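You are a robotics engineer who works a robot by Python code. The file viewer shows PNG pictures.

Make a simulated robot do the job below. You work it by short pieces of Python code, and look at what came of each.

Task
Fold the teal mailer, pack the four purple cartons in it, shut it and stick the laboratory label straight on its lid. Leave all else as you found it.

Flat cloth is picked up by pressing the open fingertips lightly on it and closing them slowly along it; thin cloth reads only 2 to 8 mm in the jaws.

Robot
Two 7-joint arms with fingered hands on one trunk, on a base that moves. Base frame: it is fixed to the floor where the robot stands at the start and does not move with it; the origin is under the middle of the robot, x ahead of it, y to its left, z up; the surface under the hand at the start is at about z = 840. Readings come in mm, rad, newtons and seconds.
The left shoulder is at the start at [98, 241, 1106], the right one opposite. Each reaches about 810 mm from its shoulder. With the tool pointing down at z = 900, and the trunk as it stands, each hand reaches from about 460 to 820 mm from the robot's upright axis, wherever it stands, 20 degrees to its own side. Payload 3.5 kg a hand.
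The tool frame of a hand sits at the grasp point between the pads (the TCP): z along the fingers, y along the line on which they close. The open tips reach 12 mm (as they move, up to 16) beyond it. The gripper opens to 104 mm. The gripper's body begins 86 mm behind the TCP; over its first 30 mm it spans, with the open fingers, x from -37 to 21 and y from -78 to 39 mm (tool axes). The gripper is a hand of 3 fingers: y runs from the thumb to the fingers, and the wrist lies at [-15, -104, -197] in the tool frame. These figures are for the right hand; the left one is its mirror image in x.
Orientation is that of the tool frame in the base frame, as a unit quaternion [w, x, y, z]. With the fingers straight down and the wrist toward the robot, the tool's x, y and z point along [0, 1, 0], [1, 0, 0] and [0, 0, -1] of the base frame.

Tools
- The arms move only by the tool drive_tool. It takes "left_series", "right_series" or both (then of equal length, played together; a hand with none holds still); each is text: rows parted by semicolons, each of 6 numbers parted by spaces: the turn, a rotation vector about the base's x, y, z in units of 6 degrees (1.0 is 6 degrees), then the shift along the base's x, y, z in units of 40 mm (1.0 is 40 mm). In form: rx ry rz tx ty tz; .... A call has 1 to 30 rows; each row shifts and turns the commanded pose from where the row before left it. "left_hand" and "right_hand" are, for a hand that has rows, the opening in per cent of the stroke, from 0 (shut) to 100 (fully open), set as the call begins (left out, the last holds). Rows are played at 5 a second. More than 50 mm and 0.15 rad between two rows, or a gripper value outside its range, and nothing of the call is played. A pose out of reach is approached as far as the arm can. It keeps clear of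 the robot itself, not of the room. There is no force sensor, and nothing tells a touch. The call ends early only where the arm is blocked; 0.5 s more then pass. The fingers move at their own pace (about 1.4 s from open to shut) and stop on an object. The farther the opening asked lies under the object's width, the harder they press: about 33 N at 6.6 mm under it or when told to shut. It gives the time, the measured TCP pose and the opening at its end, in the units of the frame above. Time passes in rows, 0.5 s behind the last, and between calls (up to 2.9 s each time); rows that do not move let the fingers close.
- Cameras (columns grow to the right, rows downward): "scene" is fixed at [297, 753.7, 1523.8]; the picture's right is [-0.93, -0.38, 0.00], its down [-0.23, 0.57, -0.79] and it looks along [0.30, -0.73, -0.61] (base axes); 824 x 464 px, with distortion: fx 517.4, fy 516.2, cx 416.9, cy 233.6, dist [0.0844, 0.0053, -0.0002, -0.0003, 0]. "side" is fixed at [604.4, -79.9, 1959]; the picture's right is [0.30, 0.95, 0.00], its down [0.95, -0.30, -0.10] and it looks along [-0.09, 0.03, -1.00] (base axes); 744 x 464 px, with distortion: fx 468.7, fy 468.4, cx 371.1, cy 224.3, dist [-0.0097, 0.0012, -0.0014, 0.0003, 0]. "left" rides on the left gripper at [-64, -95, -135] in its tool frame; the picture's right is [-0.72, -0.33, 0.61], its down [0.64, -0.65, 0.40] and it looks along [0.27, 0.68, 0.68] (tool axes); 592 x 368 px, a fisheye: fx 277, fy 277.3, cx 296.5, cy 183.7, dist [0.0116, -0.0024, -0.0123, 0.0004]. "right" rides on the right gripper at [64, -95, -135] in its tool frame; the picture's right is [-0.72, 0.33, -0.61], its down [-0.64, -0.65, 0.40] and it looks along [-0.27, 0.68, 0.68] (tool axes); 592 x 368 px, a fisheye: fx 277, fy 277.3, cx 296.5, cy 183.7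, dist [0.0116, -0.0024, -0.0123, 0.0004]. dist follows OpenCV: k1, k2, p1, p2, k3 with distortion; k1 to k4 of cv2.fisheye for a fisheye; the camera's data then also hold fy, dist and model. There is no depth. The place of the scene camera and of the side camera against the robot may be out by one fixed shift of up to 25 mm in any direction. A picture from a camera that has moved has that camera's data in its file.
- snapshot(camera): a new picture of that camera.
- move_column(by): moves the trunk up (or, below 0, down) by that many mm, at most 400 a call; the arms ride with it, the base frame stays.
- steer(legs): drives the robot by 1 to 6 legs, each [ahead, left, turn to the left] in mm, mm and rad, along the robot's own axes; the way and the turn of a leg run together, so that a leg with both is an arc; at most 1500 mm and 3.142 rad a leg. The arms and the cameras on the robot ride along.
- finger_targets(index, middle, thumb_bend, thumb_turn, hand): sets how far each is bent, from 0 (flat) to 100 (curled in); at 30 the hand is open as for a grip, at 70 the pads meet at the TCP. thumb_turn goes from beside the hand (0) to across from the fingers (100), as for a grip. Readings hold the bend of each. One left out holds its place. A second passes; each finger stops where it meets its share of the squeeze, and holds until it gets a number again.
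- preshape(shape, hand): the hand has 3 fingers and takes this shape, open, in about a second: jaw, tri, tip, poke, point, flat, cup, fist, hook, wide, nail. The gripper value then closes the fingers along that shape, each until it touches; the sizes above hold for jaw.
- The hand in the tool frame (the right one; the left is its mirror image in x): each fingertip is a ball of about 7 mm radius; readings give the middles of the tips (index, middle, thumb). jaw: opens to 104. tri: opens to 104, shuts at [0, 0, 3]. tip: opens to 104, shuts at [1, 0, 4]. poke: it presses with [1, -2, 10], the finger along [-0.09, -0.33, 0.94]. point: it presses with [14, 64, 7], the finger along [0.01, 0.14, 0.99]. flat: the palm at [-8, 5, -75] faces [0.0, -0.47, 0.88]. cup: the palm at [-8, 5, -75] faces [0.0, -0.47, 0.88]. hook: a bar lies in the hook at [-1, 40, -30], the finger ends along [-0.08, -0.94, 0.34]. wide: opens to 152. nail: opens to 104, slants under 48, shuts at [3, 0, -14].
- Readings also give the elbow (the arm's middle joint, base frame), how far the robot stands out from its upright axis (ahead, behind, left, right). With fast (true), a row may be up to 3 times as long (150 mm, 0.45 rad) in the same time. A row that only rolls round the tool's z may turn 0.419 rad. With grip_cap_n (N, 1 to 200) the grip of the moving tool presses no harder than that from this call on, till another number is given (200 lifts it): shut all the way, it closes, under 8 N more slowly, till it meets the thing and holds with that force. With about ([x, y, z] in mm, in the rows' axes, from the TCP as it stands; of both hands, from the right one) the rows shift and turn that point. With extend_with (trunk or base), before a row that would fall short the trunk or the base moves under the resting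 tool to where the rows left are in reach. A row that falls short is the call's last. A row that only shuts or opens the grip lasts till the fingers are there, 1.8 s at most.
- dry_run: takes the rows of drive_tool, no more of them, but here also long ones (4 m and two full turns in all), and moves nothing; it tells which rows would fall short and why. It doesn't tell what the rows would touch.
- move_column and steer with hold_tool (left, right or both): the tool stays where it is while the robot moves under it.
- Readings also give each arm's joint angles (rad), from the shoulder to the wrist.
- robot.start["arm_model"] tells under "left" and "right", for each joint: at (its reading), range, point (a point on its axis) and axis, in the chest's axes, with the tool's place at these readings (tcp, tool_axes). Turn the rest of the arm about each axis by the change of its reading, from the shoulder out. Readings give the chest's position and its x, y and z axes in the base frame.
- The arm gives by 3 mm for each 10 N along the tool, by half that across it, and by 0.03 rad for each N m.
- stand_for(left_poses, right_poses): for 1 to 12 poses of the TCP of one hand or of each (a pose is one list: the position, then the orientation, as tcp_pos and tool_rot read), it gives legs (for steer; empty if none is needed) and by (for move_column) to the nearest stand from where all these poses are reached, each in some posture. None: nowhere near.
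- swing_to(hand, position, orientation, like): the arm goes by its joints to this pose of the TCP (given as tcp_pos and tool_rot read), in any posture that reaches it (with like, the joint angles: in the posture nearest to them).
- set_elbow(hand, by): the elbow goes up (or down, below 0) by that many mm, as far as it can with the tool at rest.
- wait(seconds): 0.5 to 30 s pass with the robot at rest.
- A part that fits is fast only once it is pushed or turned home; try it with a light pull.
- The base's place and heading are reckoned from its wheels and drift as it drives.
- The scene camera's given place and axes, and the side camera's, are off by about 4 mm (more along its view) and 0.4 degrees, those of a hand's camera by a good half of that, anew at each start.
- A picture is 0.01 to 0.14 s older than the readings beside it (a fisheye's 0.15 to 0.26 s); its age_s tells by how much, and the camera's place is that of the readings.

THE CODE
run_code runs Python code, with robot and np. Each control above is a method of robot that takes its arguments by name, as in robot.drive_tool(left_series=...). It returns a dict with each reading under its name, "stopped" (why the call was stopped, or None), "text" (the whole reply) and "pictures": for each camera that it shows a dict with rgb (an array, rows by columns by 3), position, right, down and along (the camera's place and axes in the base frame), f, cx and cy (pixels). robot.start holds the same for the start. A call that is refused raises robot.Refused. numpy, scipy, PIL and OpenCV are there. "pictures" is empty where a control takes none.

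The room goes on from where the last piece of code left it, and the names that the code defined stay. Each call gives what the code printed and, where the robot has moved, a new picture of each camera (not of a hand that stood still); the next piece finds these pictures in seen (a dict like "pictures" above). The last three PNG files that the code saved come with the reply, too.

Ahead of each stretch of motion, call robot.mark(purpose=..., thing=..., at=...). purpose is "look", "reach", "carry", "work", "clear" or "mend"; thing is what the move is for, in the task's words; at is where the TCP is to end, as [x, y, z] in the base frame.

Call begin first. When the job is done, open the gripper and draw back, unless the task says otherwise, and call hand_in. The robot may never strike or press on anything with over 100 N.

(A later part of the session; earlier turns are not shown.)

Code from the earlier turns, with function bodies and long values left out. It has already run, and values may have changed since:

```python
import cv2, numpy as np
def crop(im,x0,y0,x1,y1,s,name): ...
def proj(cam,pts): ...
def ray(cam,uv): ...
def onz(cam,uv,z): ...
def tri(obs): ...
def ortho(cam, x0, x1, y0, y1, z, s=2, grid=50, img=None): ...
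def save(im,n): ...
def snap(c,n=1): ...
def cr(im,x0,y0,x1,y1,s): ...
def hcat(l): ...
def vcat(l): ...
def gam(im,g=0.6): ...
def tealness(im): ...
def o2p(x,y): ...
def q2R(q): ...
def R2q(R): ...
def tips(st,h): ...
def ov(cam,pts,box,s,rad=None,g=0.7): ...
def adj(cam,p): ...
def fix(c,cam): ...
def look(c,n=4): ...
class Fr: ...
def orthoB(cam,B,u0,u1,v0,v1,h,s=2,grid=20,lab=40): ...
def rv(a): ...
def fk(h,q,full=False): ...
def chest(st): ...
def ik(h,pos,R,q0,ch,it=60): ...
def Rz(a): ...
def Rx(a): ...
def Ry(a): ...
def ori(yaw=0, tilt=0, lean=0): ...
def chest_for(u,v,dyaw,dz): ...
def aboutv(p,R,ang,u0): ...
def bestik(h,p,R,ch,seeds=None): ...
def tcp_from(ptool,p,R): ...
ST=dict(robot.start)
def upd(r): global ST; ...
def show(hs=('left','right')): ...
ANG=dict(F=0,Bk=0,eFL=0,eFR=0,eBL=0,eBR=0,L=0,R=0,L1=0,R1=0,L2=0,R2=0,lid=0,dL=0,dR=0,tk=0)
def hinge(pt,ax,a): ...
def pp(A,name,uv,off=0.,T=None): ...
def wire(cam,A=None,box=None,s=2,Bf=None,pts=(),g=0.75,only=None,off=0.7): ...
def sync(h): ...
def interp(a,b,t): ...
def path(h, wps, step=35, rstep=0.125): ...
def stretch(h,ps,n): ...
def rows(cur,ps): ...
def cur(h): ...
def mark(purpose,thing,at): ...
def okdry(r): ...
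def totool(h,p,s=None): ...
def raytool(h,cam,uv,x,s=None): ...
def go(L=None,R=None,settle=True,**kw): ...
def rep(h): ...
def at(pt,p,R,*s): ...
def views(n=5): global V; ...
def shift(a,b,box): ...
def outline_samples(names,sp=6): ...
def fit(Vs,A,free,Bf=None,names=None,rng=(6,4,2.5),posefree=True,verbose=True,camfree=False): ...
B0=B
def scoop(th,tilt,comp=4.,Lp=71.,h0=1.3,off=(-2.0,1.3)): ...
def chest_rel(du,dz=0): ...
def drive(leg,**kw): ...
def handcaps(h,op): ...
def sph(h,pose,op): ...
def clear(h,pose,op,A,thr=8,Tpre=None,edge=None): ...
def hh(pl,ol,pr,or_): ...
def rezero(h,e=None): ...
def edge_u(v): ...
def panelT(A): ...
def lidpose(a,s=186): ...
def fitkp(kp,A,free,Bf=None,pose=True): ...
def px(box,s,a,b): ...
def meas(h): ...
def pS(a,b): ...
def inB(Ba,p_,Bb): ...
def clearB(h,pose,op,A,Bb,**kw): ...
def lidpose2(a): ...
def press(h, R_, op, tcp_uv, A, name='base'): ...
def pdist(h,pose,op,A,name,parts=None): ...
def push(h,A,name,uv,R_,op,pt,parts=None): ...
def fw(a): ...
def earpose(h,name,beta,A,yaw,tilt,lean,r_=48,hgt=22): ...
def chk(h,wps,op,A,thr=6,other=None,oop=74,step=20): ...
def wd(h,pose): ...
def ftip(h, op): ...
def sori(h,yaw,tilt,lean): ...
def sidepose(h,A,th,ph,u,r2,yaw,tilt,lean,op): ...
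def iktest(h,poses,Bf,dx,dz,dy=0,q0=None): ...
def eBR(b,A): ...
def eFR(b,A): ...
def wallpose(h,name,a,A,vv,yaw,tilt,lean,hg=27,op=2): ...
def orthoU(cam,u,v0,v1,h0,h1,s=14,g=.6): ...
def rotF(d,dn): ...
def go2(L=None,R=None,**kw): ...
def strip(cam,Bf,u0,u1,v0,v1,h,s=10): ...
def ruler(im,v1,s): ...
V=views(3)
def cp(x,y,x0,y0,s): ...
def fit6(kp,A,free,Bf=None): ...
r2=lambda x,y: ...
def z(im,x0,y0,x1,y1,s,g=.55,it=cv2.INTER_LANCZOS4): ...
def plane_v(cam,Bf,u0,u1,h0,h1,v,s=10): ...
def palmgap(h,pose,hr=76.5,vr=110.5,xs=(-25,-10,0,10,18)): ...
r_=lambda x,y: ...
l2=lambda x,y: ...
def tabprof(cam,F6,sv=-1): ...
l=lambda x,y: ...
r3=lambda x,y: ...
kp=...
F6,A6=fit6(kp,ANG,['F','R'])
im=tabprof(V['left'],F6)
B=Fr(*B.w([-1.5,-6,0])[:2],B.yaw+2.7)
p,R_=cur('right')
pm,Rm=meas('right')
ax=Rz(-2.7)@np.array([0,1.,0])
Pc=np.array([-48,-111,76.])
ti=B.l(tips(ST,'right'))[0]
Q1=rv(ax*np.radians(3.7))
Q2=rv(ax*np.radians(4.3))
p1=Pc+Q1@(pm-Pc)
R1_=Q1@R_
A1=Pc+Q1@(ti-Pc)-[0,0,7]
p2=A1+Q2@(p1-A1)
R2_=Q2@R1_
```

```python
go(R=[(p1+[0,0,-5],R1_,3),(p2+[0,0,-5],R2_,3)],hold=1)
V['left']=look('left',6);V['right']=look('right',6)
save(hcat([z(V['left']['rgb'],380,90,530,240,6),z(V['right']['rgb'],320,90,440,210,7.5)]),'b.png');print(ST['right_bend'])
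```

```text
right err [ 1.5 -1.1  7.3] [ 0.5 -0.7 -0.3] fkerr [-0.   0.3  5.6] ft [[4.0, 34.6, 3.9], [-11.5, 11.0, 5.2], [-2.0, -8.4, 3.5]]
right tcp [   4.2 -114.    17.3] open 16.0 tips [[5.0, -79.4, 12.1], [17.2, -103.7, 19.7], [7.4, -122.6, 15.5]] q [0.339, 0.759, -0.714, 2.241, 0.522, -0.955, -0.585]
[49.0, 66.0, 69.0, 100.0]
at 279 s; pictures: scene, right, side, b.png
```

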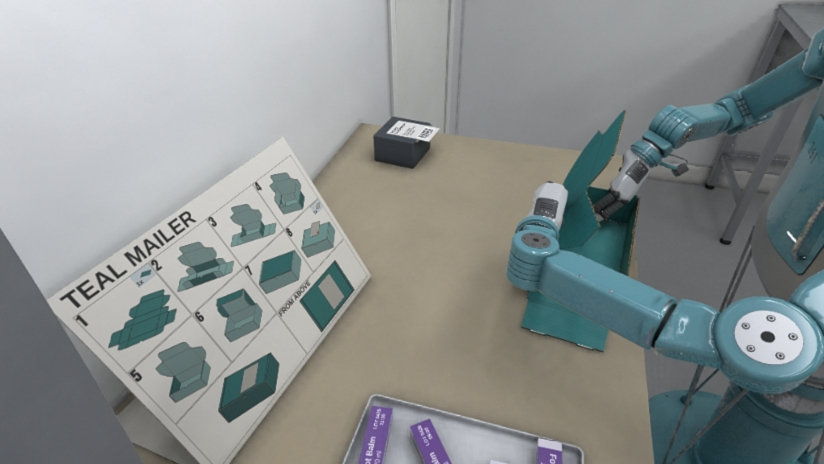

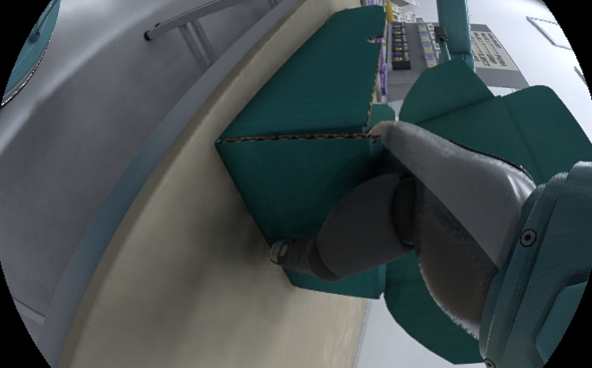

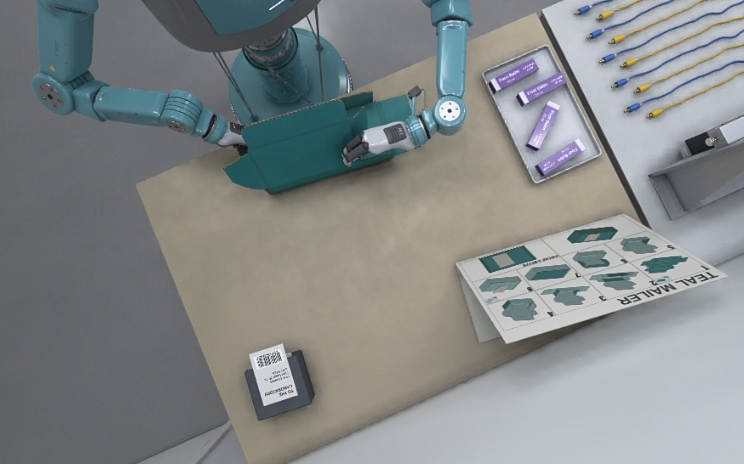

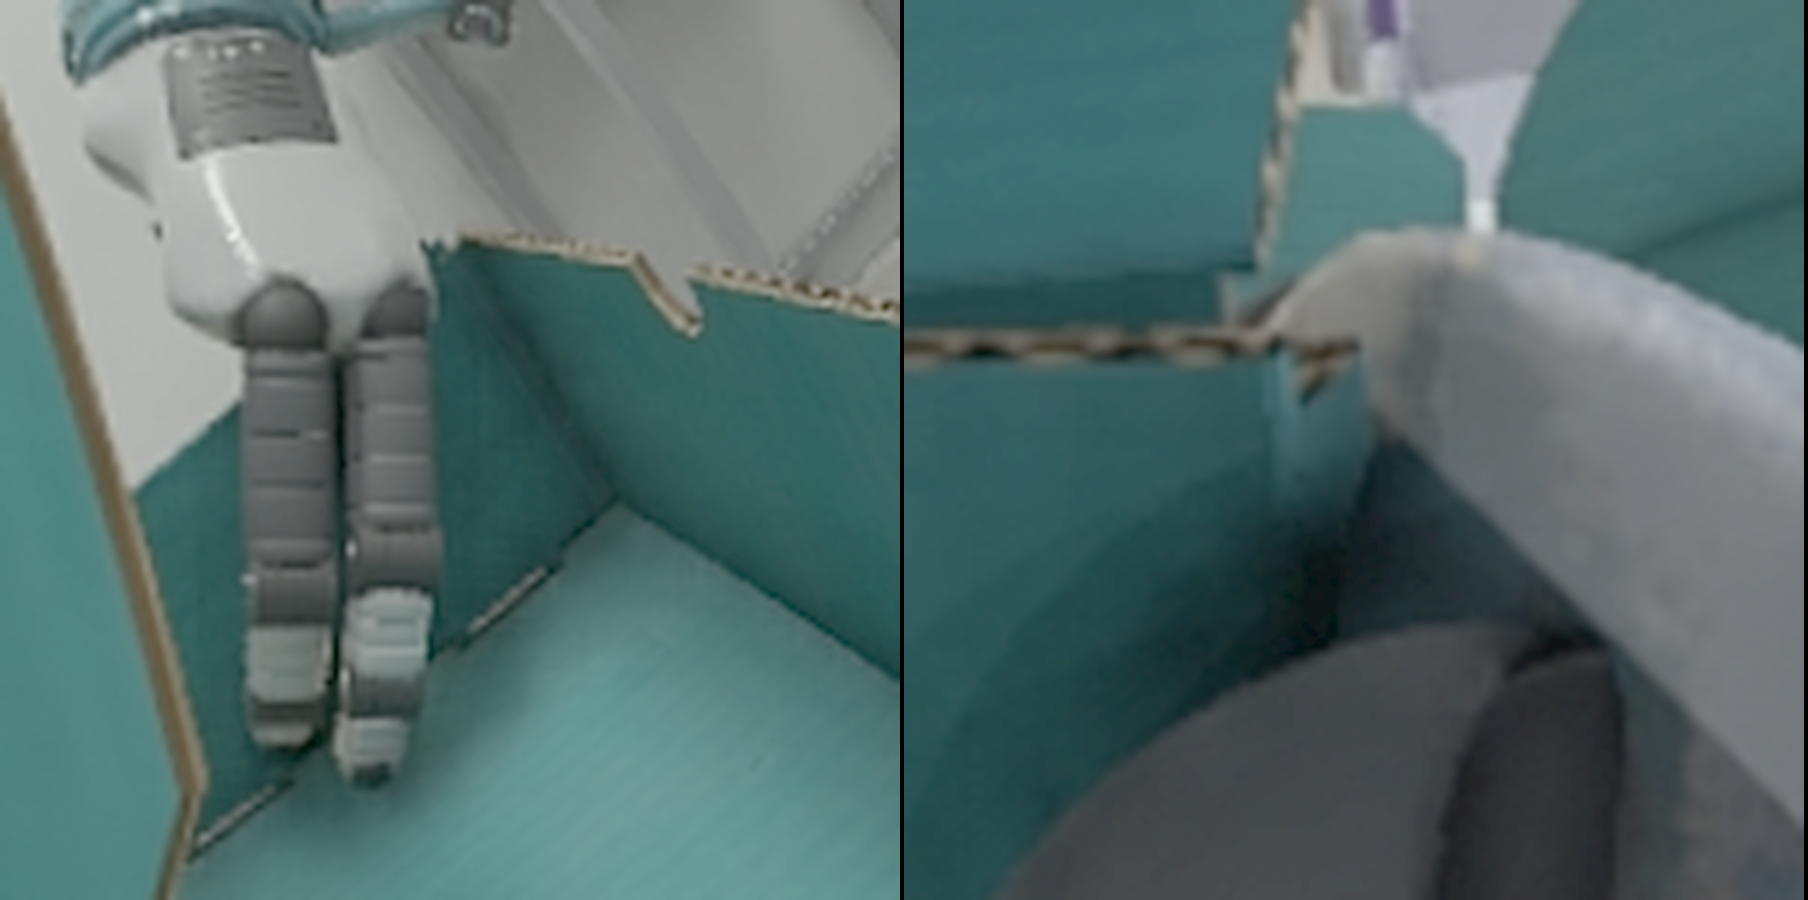

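```python
VL0=look('left',10)
r=upd(robot.finger_targets(middle=62.5,hand='right'));print(r['stopped'],ST['right_bend']);rep('right')
V['left']=look('left',10);V['right']=look('right',6)
B6=F6
im0,_,_=plane_v(VL0,B6,-80,80,-8,14,-109)
im=tabprof(V['left'],B6);save(vcat([gam(np.clip(im0,0,255).astype(np.uint8),.55),im]),'a.png')
save(hcat([z(V['left']['rgb'],380,90,530,240,6),z(V['right']['rgb'],320,90,440,210,7.5)]),'b.png')
```

```text
None [48.0, 61.0, 70.0, 100.0]
right err [1.6 0.4 6.9] [ 0.8 -0.6 -0.2] fkerr [ 1.3 -0.7  6.5] ft [[4.0, 34.6, 3.9], [-9.7, 16.3, 6.9], [-2.0, -8.4, 3.5]]
right tcp [   4.3 -112.5   16.9] open 29.8 tips [[5.0, -77.8, 11.9], [17.0, -96.8, 17.0], [7.5, -121.1, 15.0]] q [0.335, 0.763, -0.712, 2.241, 0.525, -0.946, -0.585]
(-46, -30)
 h [8.0, 7.5, 7.0, 6.5, 6.0, 5.5, 5.0, 4.5, 4.0, 3.5, 3.0, 2.5, 2.0, 1.5, 1.0, 0.5, 0.0, -0.5, -1.0, -1.5]
 R [8, 8, 8, 8, 7, 7, 9, 14, 23, 34, 41, 38, 29, 20, 15, 15, 18, 19, 20, 21]
 G [29, 29, 29, 28, 26, 25, 25, 29, 37, 47, 53, 50, 41, 33, 30, 32, 35, 39, 41, 42]
(-66, -58)
 h [8.0, 7.5, 7.0, 6.5, 6.0, 5.5, 5.0, 4.5, 4.0, 3.5, 3.0, 2.5, 2.0, 1.5, 1.0, 0.5, 0.0, -0.5, -1.0, -1.5]
 R [6, 7, 7, 6, 5, 4, 4, 7, 12, 16, 18, 18, 18, 17, 17, 17, 17, 18, 18, 18]
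 G [24, 24, 23, 22, 21, 19, 19, 22, 27, 31, 34, 34, 34, 34, 34, 35, 35, 36, 36, 37]
(32, 46)
 h [8.0, 7.5, 7.0, 6.5, 6.0, 5.5, 5.0, 4.5, 4.0, 3.5, 3.0, 2.5, 2.0, 1.5, 1.0, 0.5, 0.0, -0.5, -1.0, -1.5]
 R [15, 13, 11, 11, 10, 10, 10, 11, 15, 22, 31, 37, 38, 33, 26, 21, 19, 21, 23, 24]
 G [35, 33, 32, 32, 31, 31, 30, 30, 32, 38, 46, 52, 52, 47, 41, 37, 37, 40, 43, 46]
(58, 66)
 h [8.0, 7.5, 7.0, 6.5, 6.0, 5.5, 5.0, 4.5, 4.0, 3.5, 3.0, 2.5, 2.0, 1.5, 1.0, 0.5, 0.0, -0.5, -1.0, -1.5]
 R [31, 31, 31, 31, 32, 32, 32, 32, 32, 33, 33, 32, 32, 32, 32, 31, 31, 31, 31, 32]
 G [78, 78, 78, 78, 78, 78, 78, 77, 76, 75, 73, 71, 68, 65, 62, 59, 55, 52, 50, 47]
at 280 s; pictures: scene, right, side, a.png, b.png
```

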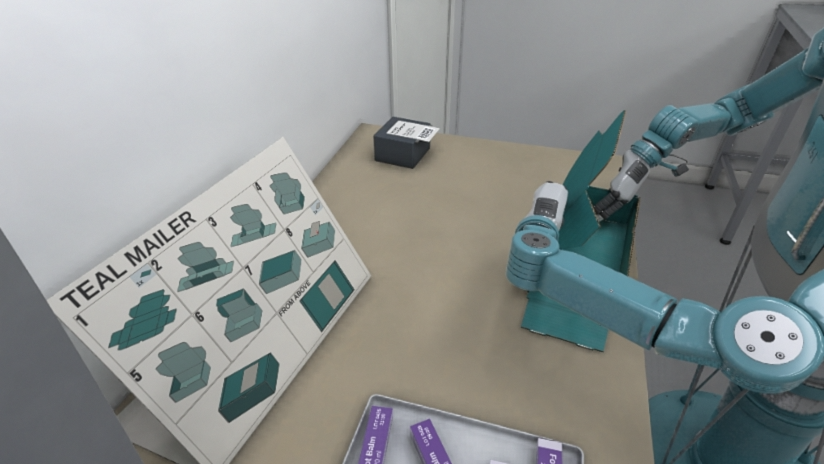

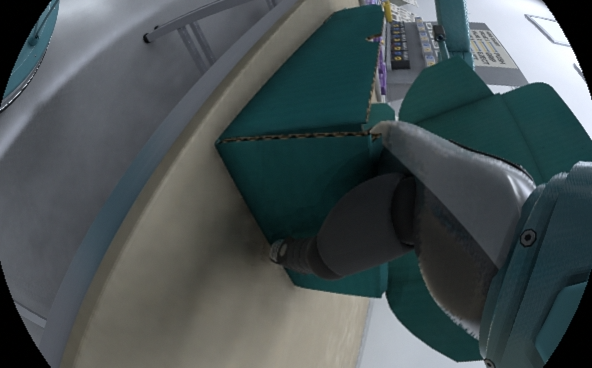

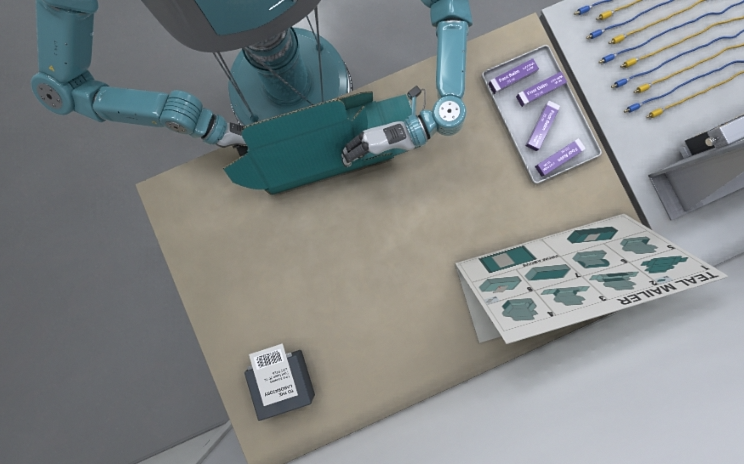

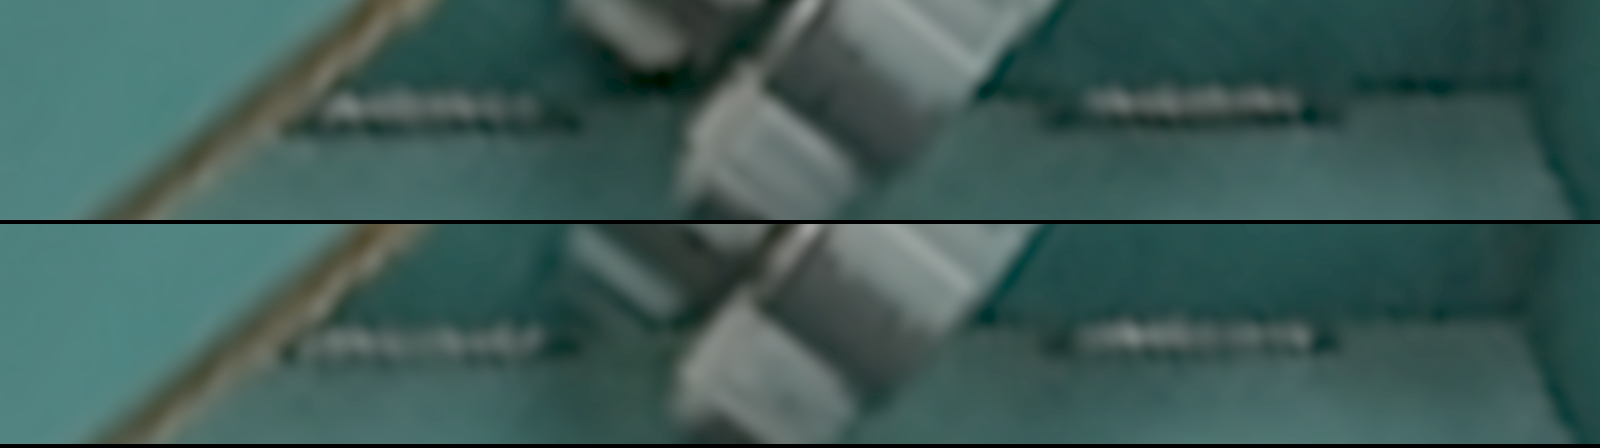

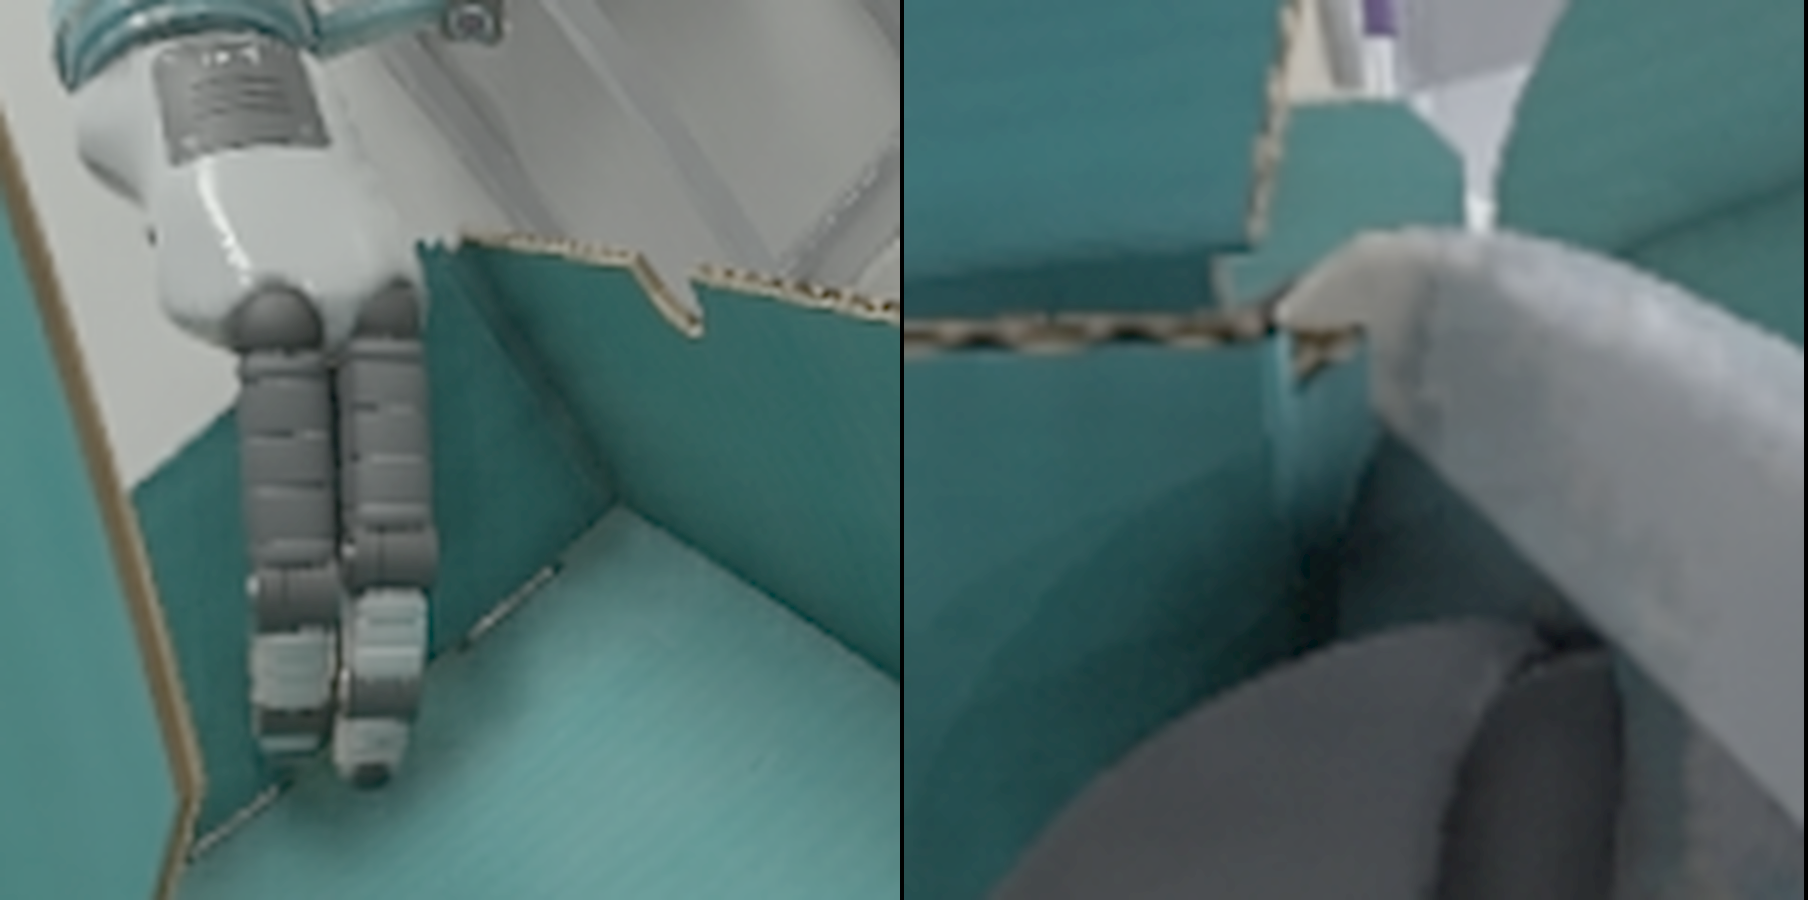

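```python
pm,Rm=meas('right');p,R_=cur('right');pm=np.array([p[0]+1,p[1],16.6])
A1=np.array([5,-78,3.5]);Q1=rv(-ax*np.radians(3));p1=A1+Q1@(pm-A1);R1_=Q1@R_
Pc=np.array([-46,-111,76.]);Q2=rv(-ax*np.radians(7));p2=Pc+Q2@(p1-Pc);R2_=Q2@R1_
print(p1,p2,p2+R2_@np.array([5.9,35.3,4.1]))
go(R=[(p1+[0,0,-6],R1_,2),(interp((p1,R1_),(p2,R2_),.5)[0]+[0,0,-7],interp((p1,R1_),(p2,R2_),.5)[1]),(p2+[0,0,-10],R2_,4)],hold=2)
V['left']=look('left',10);V['right']=look('right',6)
im1=im;im=tabprof(V['left'],B6);save(vcat([im1,im]),'a.png')
save(hcat([z(V['left']['rgb'],380,90,530,240,6),z(V['right']['rgb'],320,90,440,210,7.5)]),'b.png');print(ST['right_bend'])
```

```text
[   3.05766255 -112.92084607   16.60250779] [   9.92282936 -113.24459912   23.02826305] [ 10.19123131 -77.91802567  15.98048548]
right err [-2.   2.   5.4] [ 0.4  1.8 -0.2] fkerr [-3.2  1.6  6.2] ft [[5.9, 35.5, 3.6], [-12.1, 16.2, 4.5], [0.0, -6.9, 2.4]]
right tcp [   7.9 -111.2   18.4] open 27.9 tips [[7.7, -75.7, 11.9], [20.7, -95.7, 23.3], [9.1, -118.2, 16.6]] q [0.257, 0.737, -0.703, 2.265, 0.34, -0.892, -0.6]
(-46, -30)
 h [8.0, 7.5, 7.0, 6.5, 6.0, 5.5, 5.0, 4.5, 4.0, 3.5, 3.0, 2.5, 2.0, 1.5, 1.0, 0.5, 0.0, -0.5, -1.0, -1.5]
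 R [8, 8, 8, 8, 8, 7, 8, 12, 20, 32, 42, 44, 36, 24, 14, 12, 15, 18, 19, 19]
 G [29, 29, 29, 28, 27, 26, 26, 28, 35, 45, 54, 55, 46, 34, 26, 25, 30, 34, 37, 39]
(-66, -58)
 h [8.0, 7.5, 7.0, 6.5, 6.0, 5.5, 5.0, 4.5, 4.0, 3.5, 3.0, 2.5, 2.0, 1.5, 1.0, 0.5, 0.0, -0.5, -1.0, -1.5]
 R [5, 6, 6, 5, 4, 2, 2, 6, 10, 14, 16, 15, 15, 15, 15, 15, 16, 16, 17, 18]
 G [22, 22, 22, 20, 18, 16, 16, 20, 24, 28, 30, 31, 31, 32, 32, 33, 33, 35, 36, 37]
(32, 46)
 h [8.0, 7.5, 7.0, 6.5, 6.0, 5.5, 5.0, 4.5, 4.0, 3.5, 3.0, 2.5, 2.0, 1.5, 1.0, 0.5, 0.0, -0.5, -1.0, -1.5]
 R [33, 33, 33, 33, 33, 33, 33, 33, 33, 33, 33, 33, 33, 33, 33, 33, 33, 33, 33, 33]
 G [82, 82, 82, 82, 82, 82, 82, 82, 82, 82, 82, 83, 83, 83, 83, 83, 83, 83, 83, 83]
(58, 66)
 h [8.0, 7.5, 7.0, 6.5, 6.0, 5.5, 5.0, 4.5, 4.0, 3.5, 3.0, 2.5, 2.0, 1.5, 1.0, 0.5, 0.0, -0.5, -1.0, -1.5]
 R [31, 32, 31, 31, 31, 31, 32, 32, 32, 32, 32, 32, 32, 32, 31, 31, 31, 31, 31, 31]
 G [81, 81, 81, 81, 81, 81, 81, 81, 81, 81, 81, 81, 81, 81, 81, 81, 81, 81, 81, 81]
[48.0, 62.0, 71.0, 100.0]
at 281 s; pictures: scene, right, side, a.png, b.png
```

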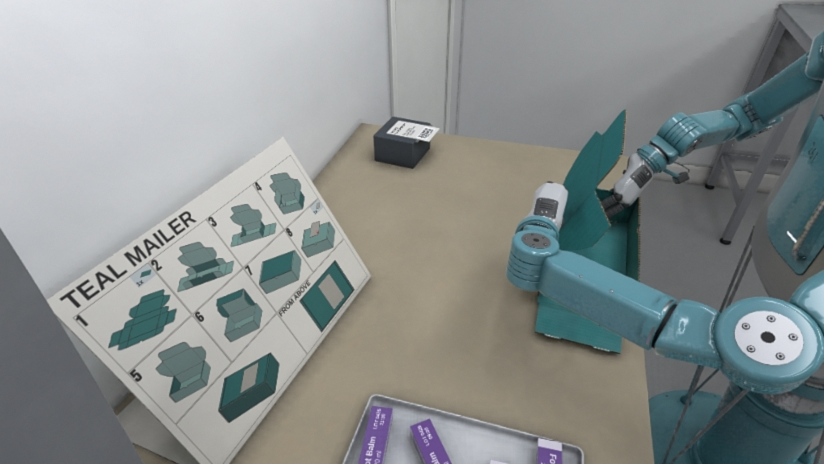

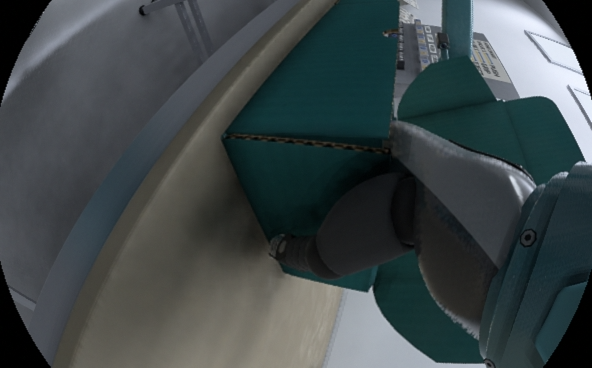

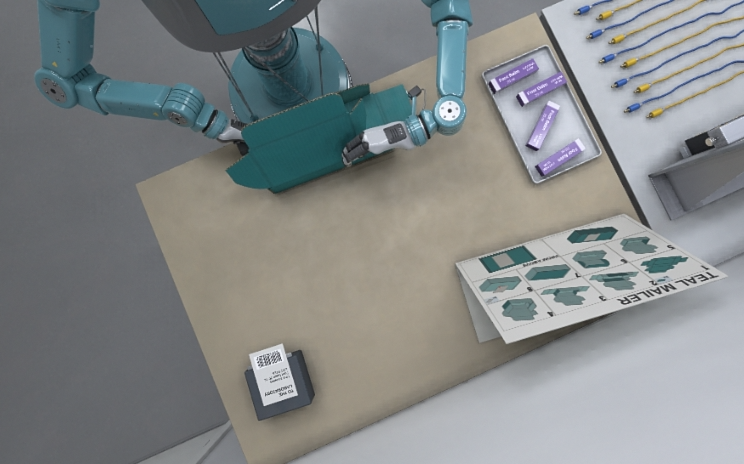

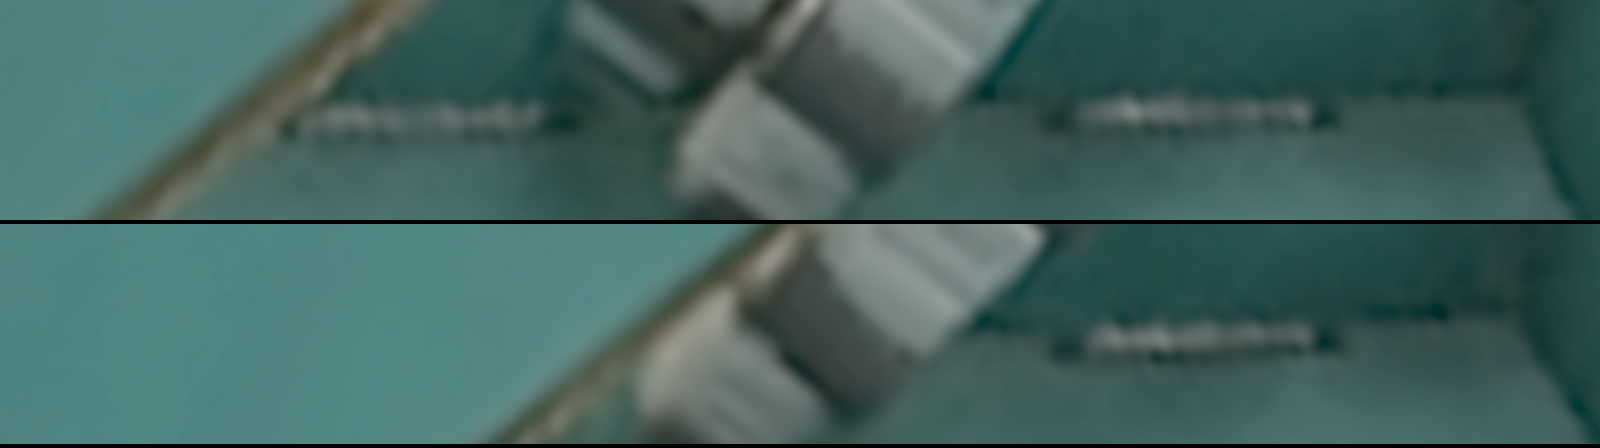

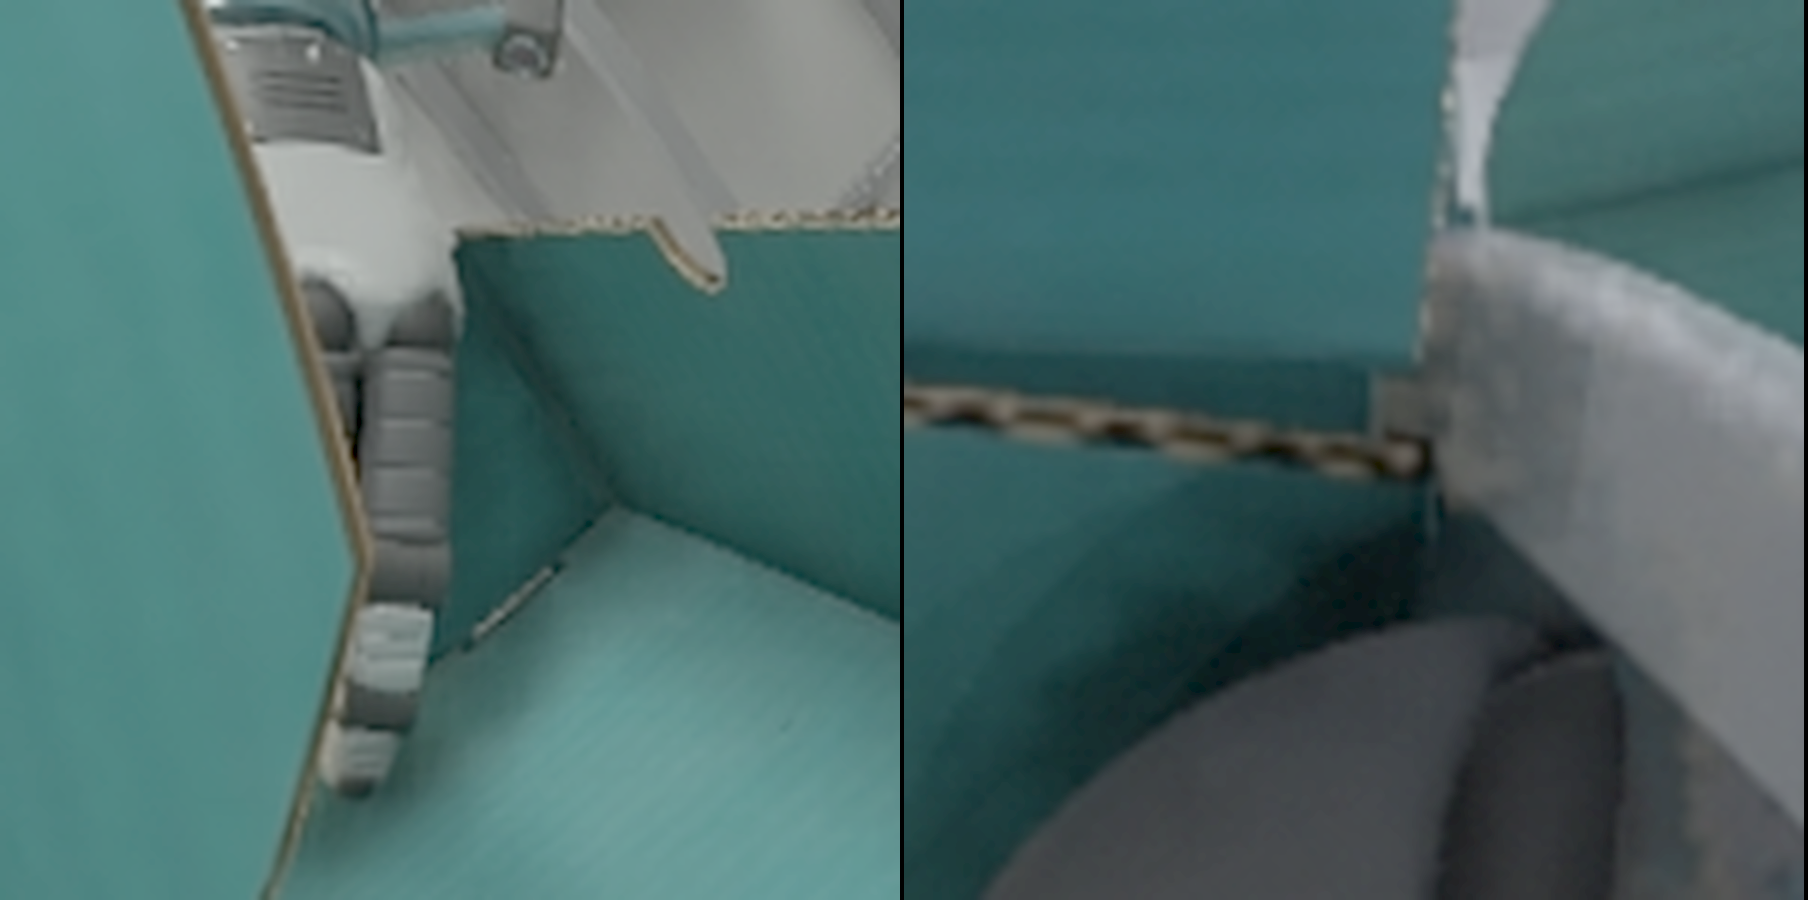

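```python
views(12)
save(hcat([z(V['right']['rgb'],335,245,405,315,12,.5),z(V['right']['rgb'],365,120,425,190,12,.45)]),'a.png')
save(hcat([z(V['left']['rgb'],0,0,592,368,1.5,.7),z(V['scene']['rgb'],570,170,660,250,9,.55)]),'b.png')
print(B.l(V['right']['position']))
```

```text
[-135.79037511 -199.42549276   75.2345143 ]
at 281 s; pictures: a.png, b.png
```

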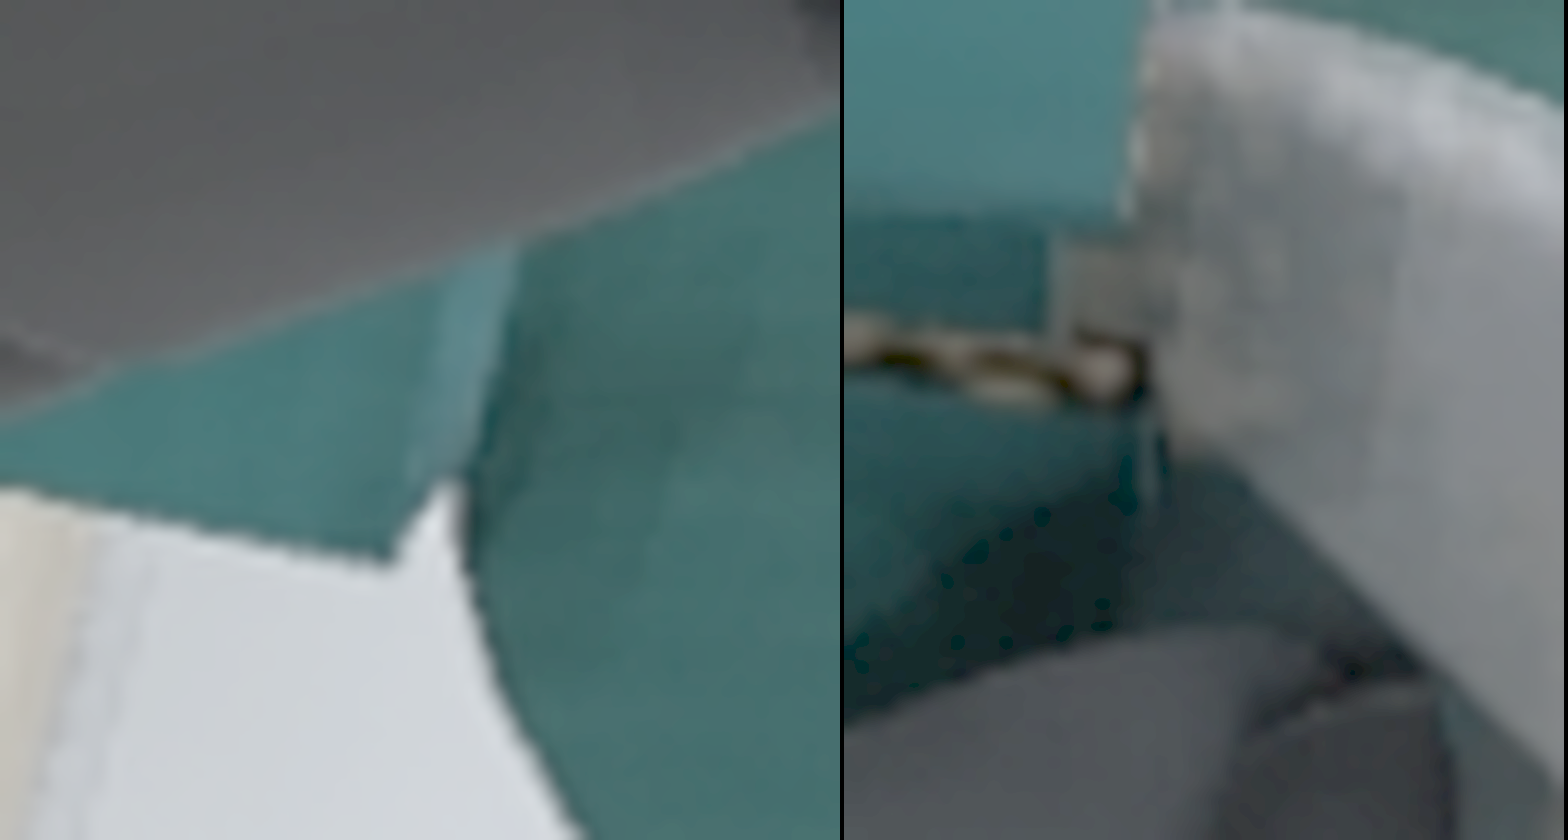

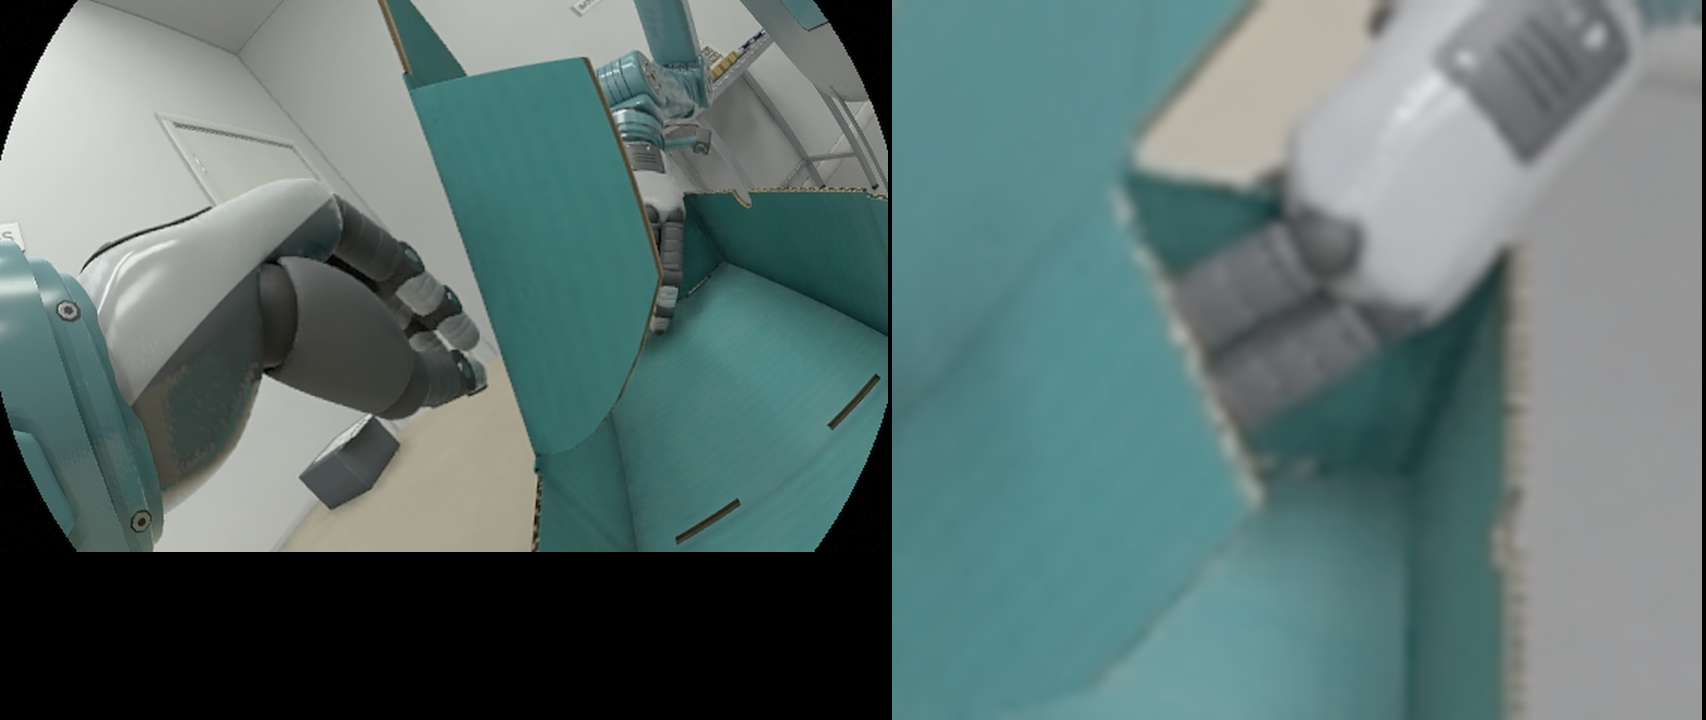

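```python
l=lambda x,y:cp(x,y,380,90,6);l3=lambda x,y:cp(x,y,0,0,1.5)
kp=[('left','F',(-143.5,-114.5),0,l(458,236)),('left','base',(-23,-110.6),0,l(463,650)),('left','base',(-54,-110.6),0,l(563,566)),
('left','base',(-54,110.6),0,l3(879,377)),('left','base',(-23,110.6),0,l3(829,427)),('left','base',(23,110.6),0,l3(739,503)),('left','base',(54,110.6),0,l3(677,541)),
('left','F',(-134,0),0,l(713,282)),('left','Bk',(143.5,114.5),0,l3(538,474)),
('right','R',(-73.5,-117.5),-1.5,(222,138)),('right','R',(-73.5,-188.5),0,cp(1100-844,365,365,120,12)),('right','R',(73.5,-117.5),-1.5,(284,272)),('right','R',(73.5,-188.5),-1,cp(395,565,335,245,12)),('right','F',(-134,0),0,(385,33)),('right','F',(-143.5,-114.5),0,cp(1120-844,220,365,120,12))]
F6,A6=fit6(kp,ANG,['F','R','Bk'])
Bt=Fr(*F6.o[:2],F6.yaw)
Fn,An=fit({k:V[k] for k in('scene','side')},{**ANG,'lid':22,'dL':52},['lid','dL','F','Bk'],Bf=Bt,rng=(6,3,2))
A6['lid']=An['lid']
save(hcat([wire(V['left'],A6,box=(300,20,592,368),s=2.2,Bf=F6),wire(V['right'],A6,s=2,Bf=F6)]),'a.png')
save(hcat([wire(V['scene'],An,box=(480,110,700,370),s=3,Bf=Fn),wire(V['side'],An,box=(200,70,460,200),s=3,Bf=Fn)]),'b.png')
save(z(V['right']['rgb'],200,0,420,170,6,.55),'c.png')
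for v in(-117,0,117,230):
    a=Bt.l(B0.w([-325,0,0]));d=Bt.R.T@B0.R[:,1];print(v,round(a[0]+d[0]*(v-a[1])/d[1],1))
```

```text
d [-8.6  4.8  2. ] rot [ 0.78 -0.2   4.56] {'F': 85.8, 'R': 90.4, 'Bk': 88.6} [-0.2 -1.  -1.2  0.2  1.   1.2]
[[-0.9, -0.6], [-0.2, 1.3], [0.8, -0.1], [-0.4, -0.1], [0.3, 1.6], [1.3, -0.9], [-0.3, 0.9], [0.2, -0.1], [-0.5, -1.0], [-2.1, -0.3], [1.1, 0.7], [0.2, 0.2], [-0.4, -1.9], [-1.4, 1.3], [0.2, -0.4]]
shift [-7.9  4.1] dyaw 4.41 {'lid': 39.7, 'dL': 52.0, 'F': 88.0, 'Bk': 77.2} {'scene': (118, [-0.3, -0.3, 0.3]), 'side': (173, [0.3, 0.3, -0.0])} rms 1.15
-117 -83.5
0 -90.1
117 -96.7
230 -103.1
at 281 s; pictures: a.png, b.png, c.png
```

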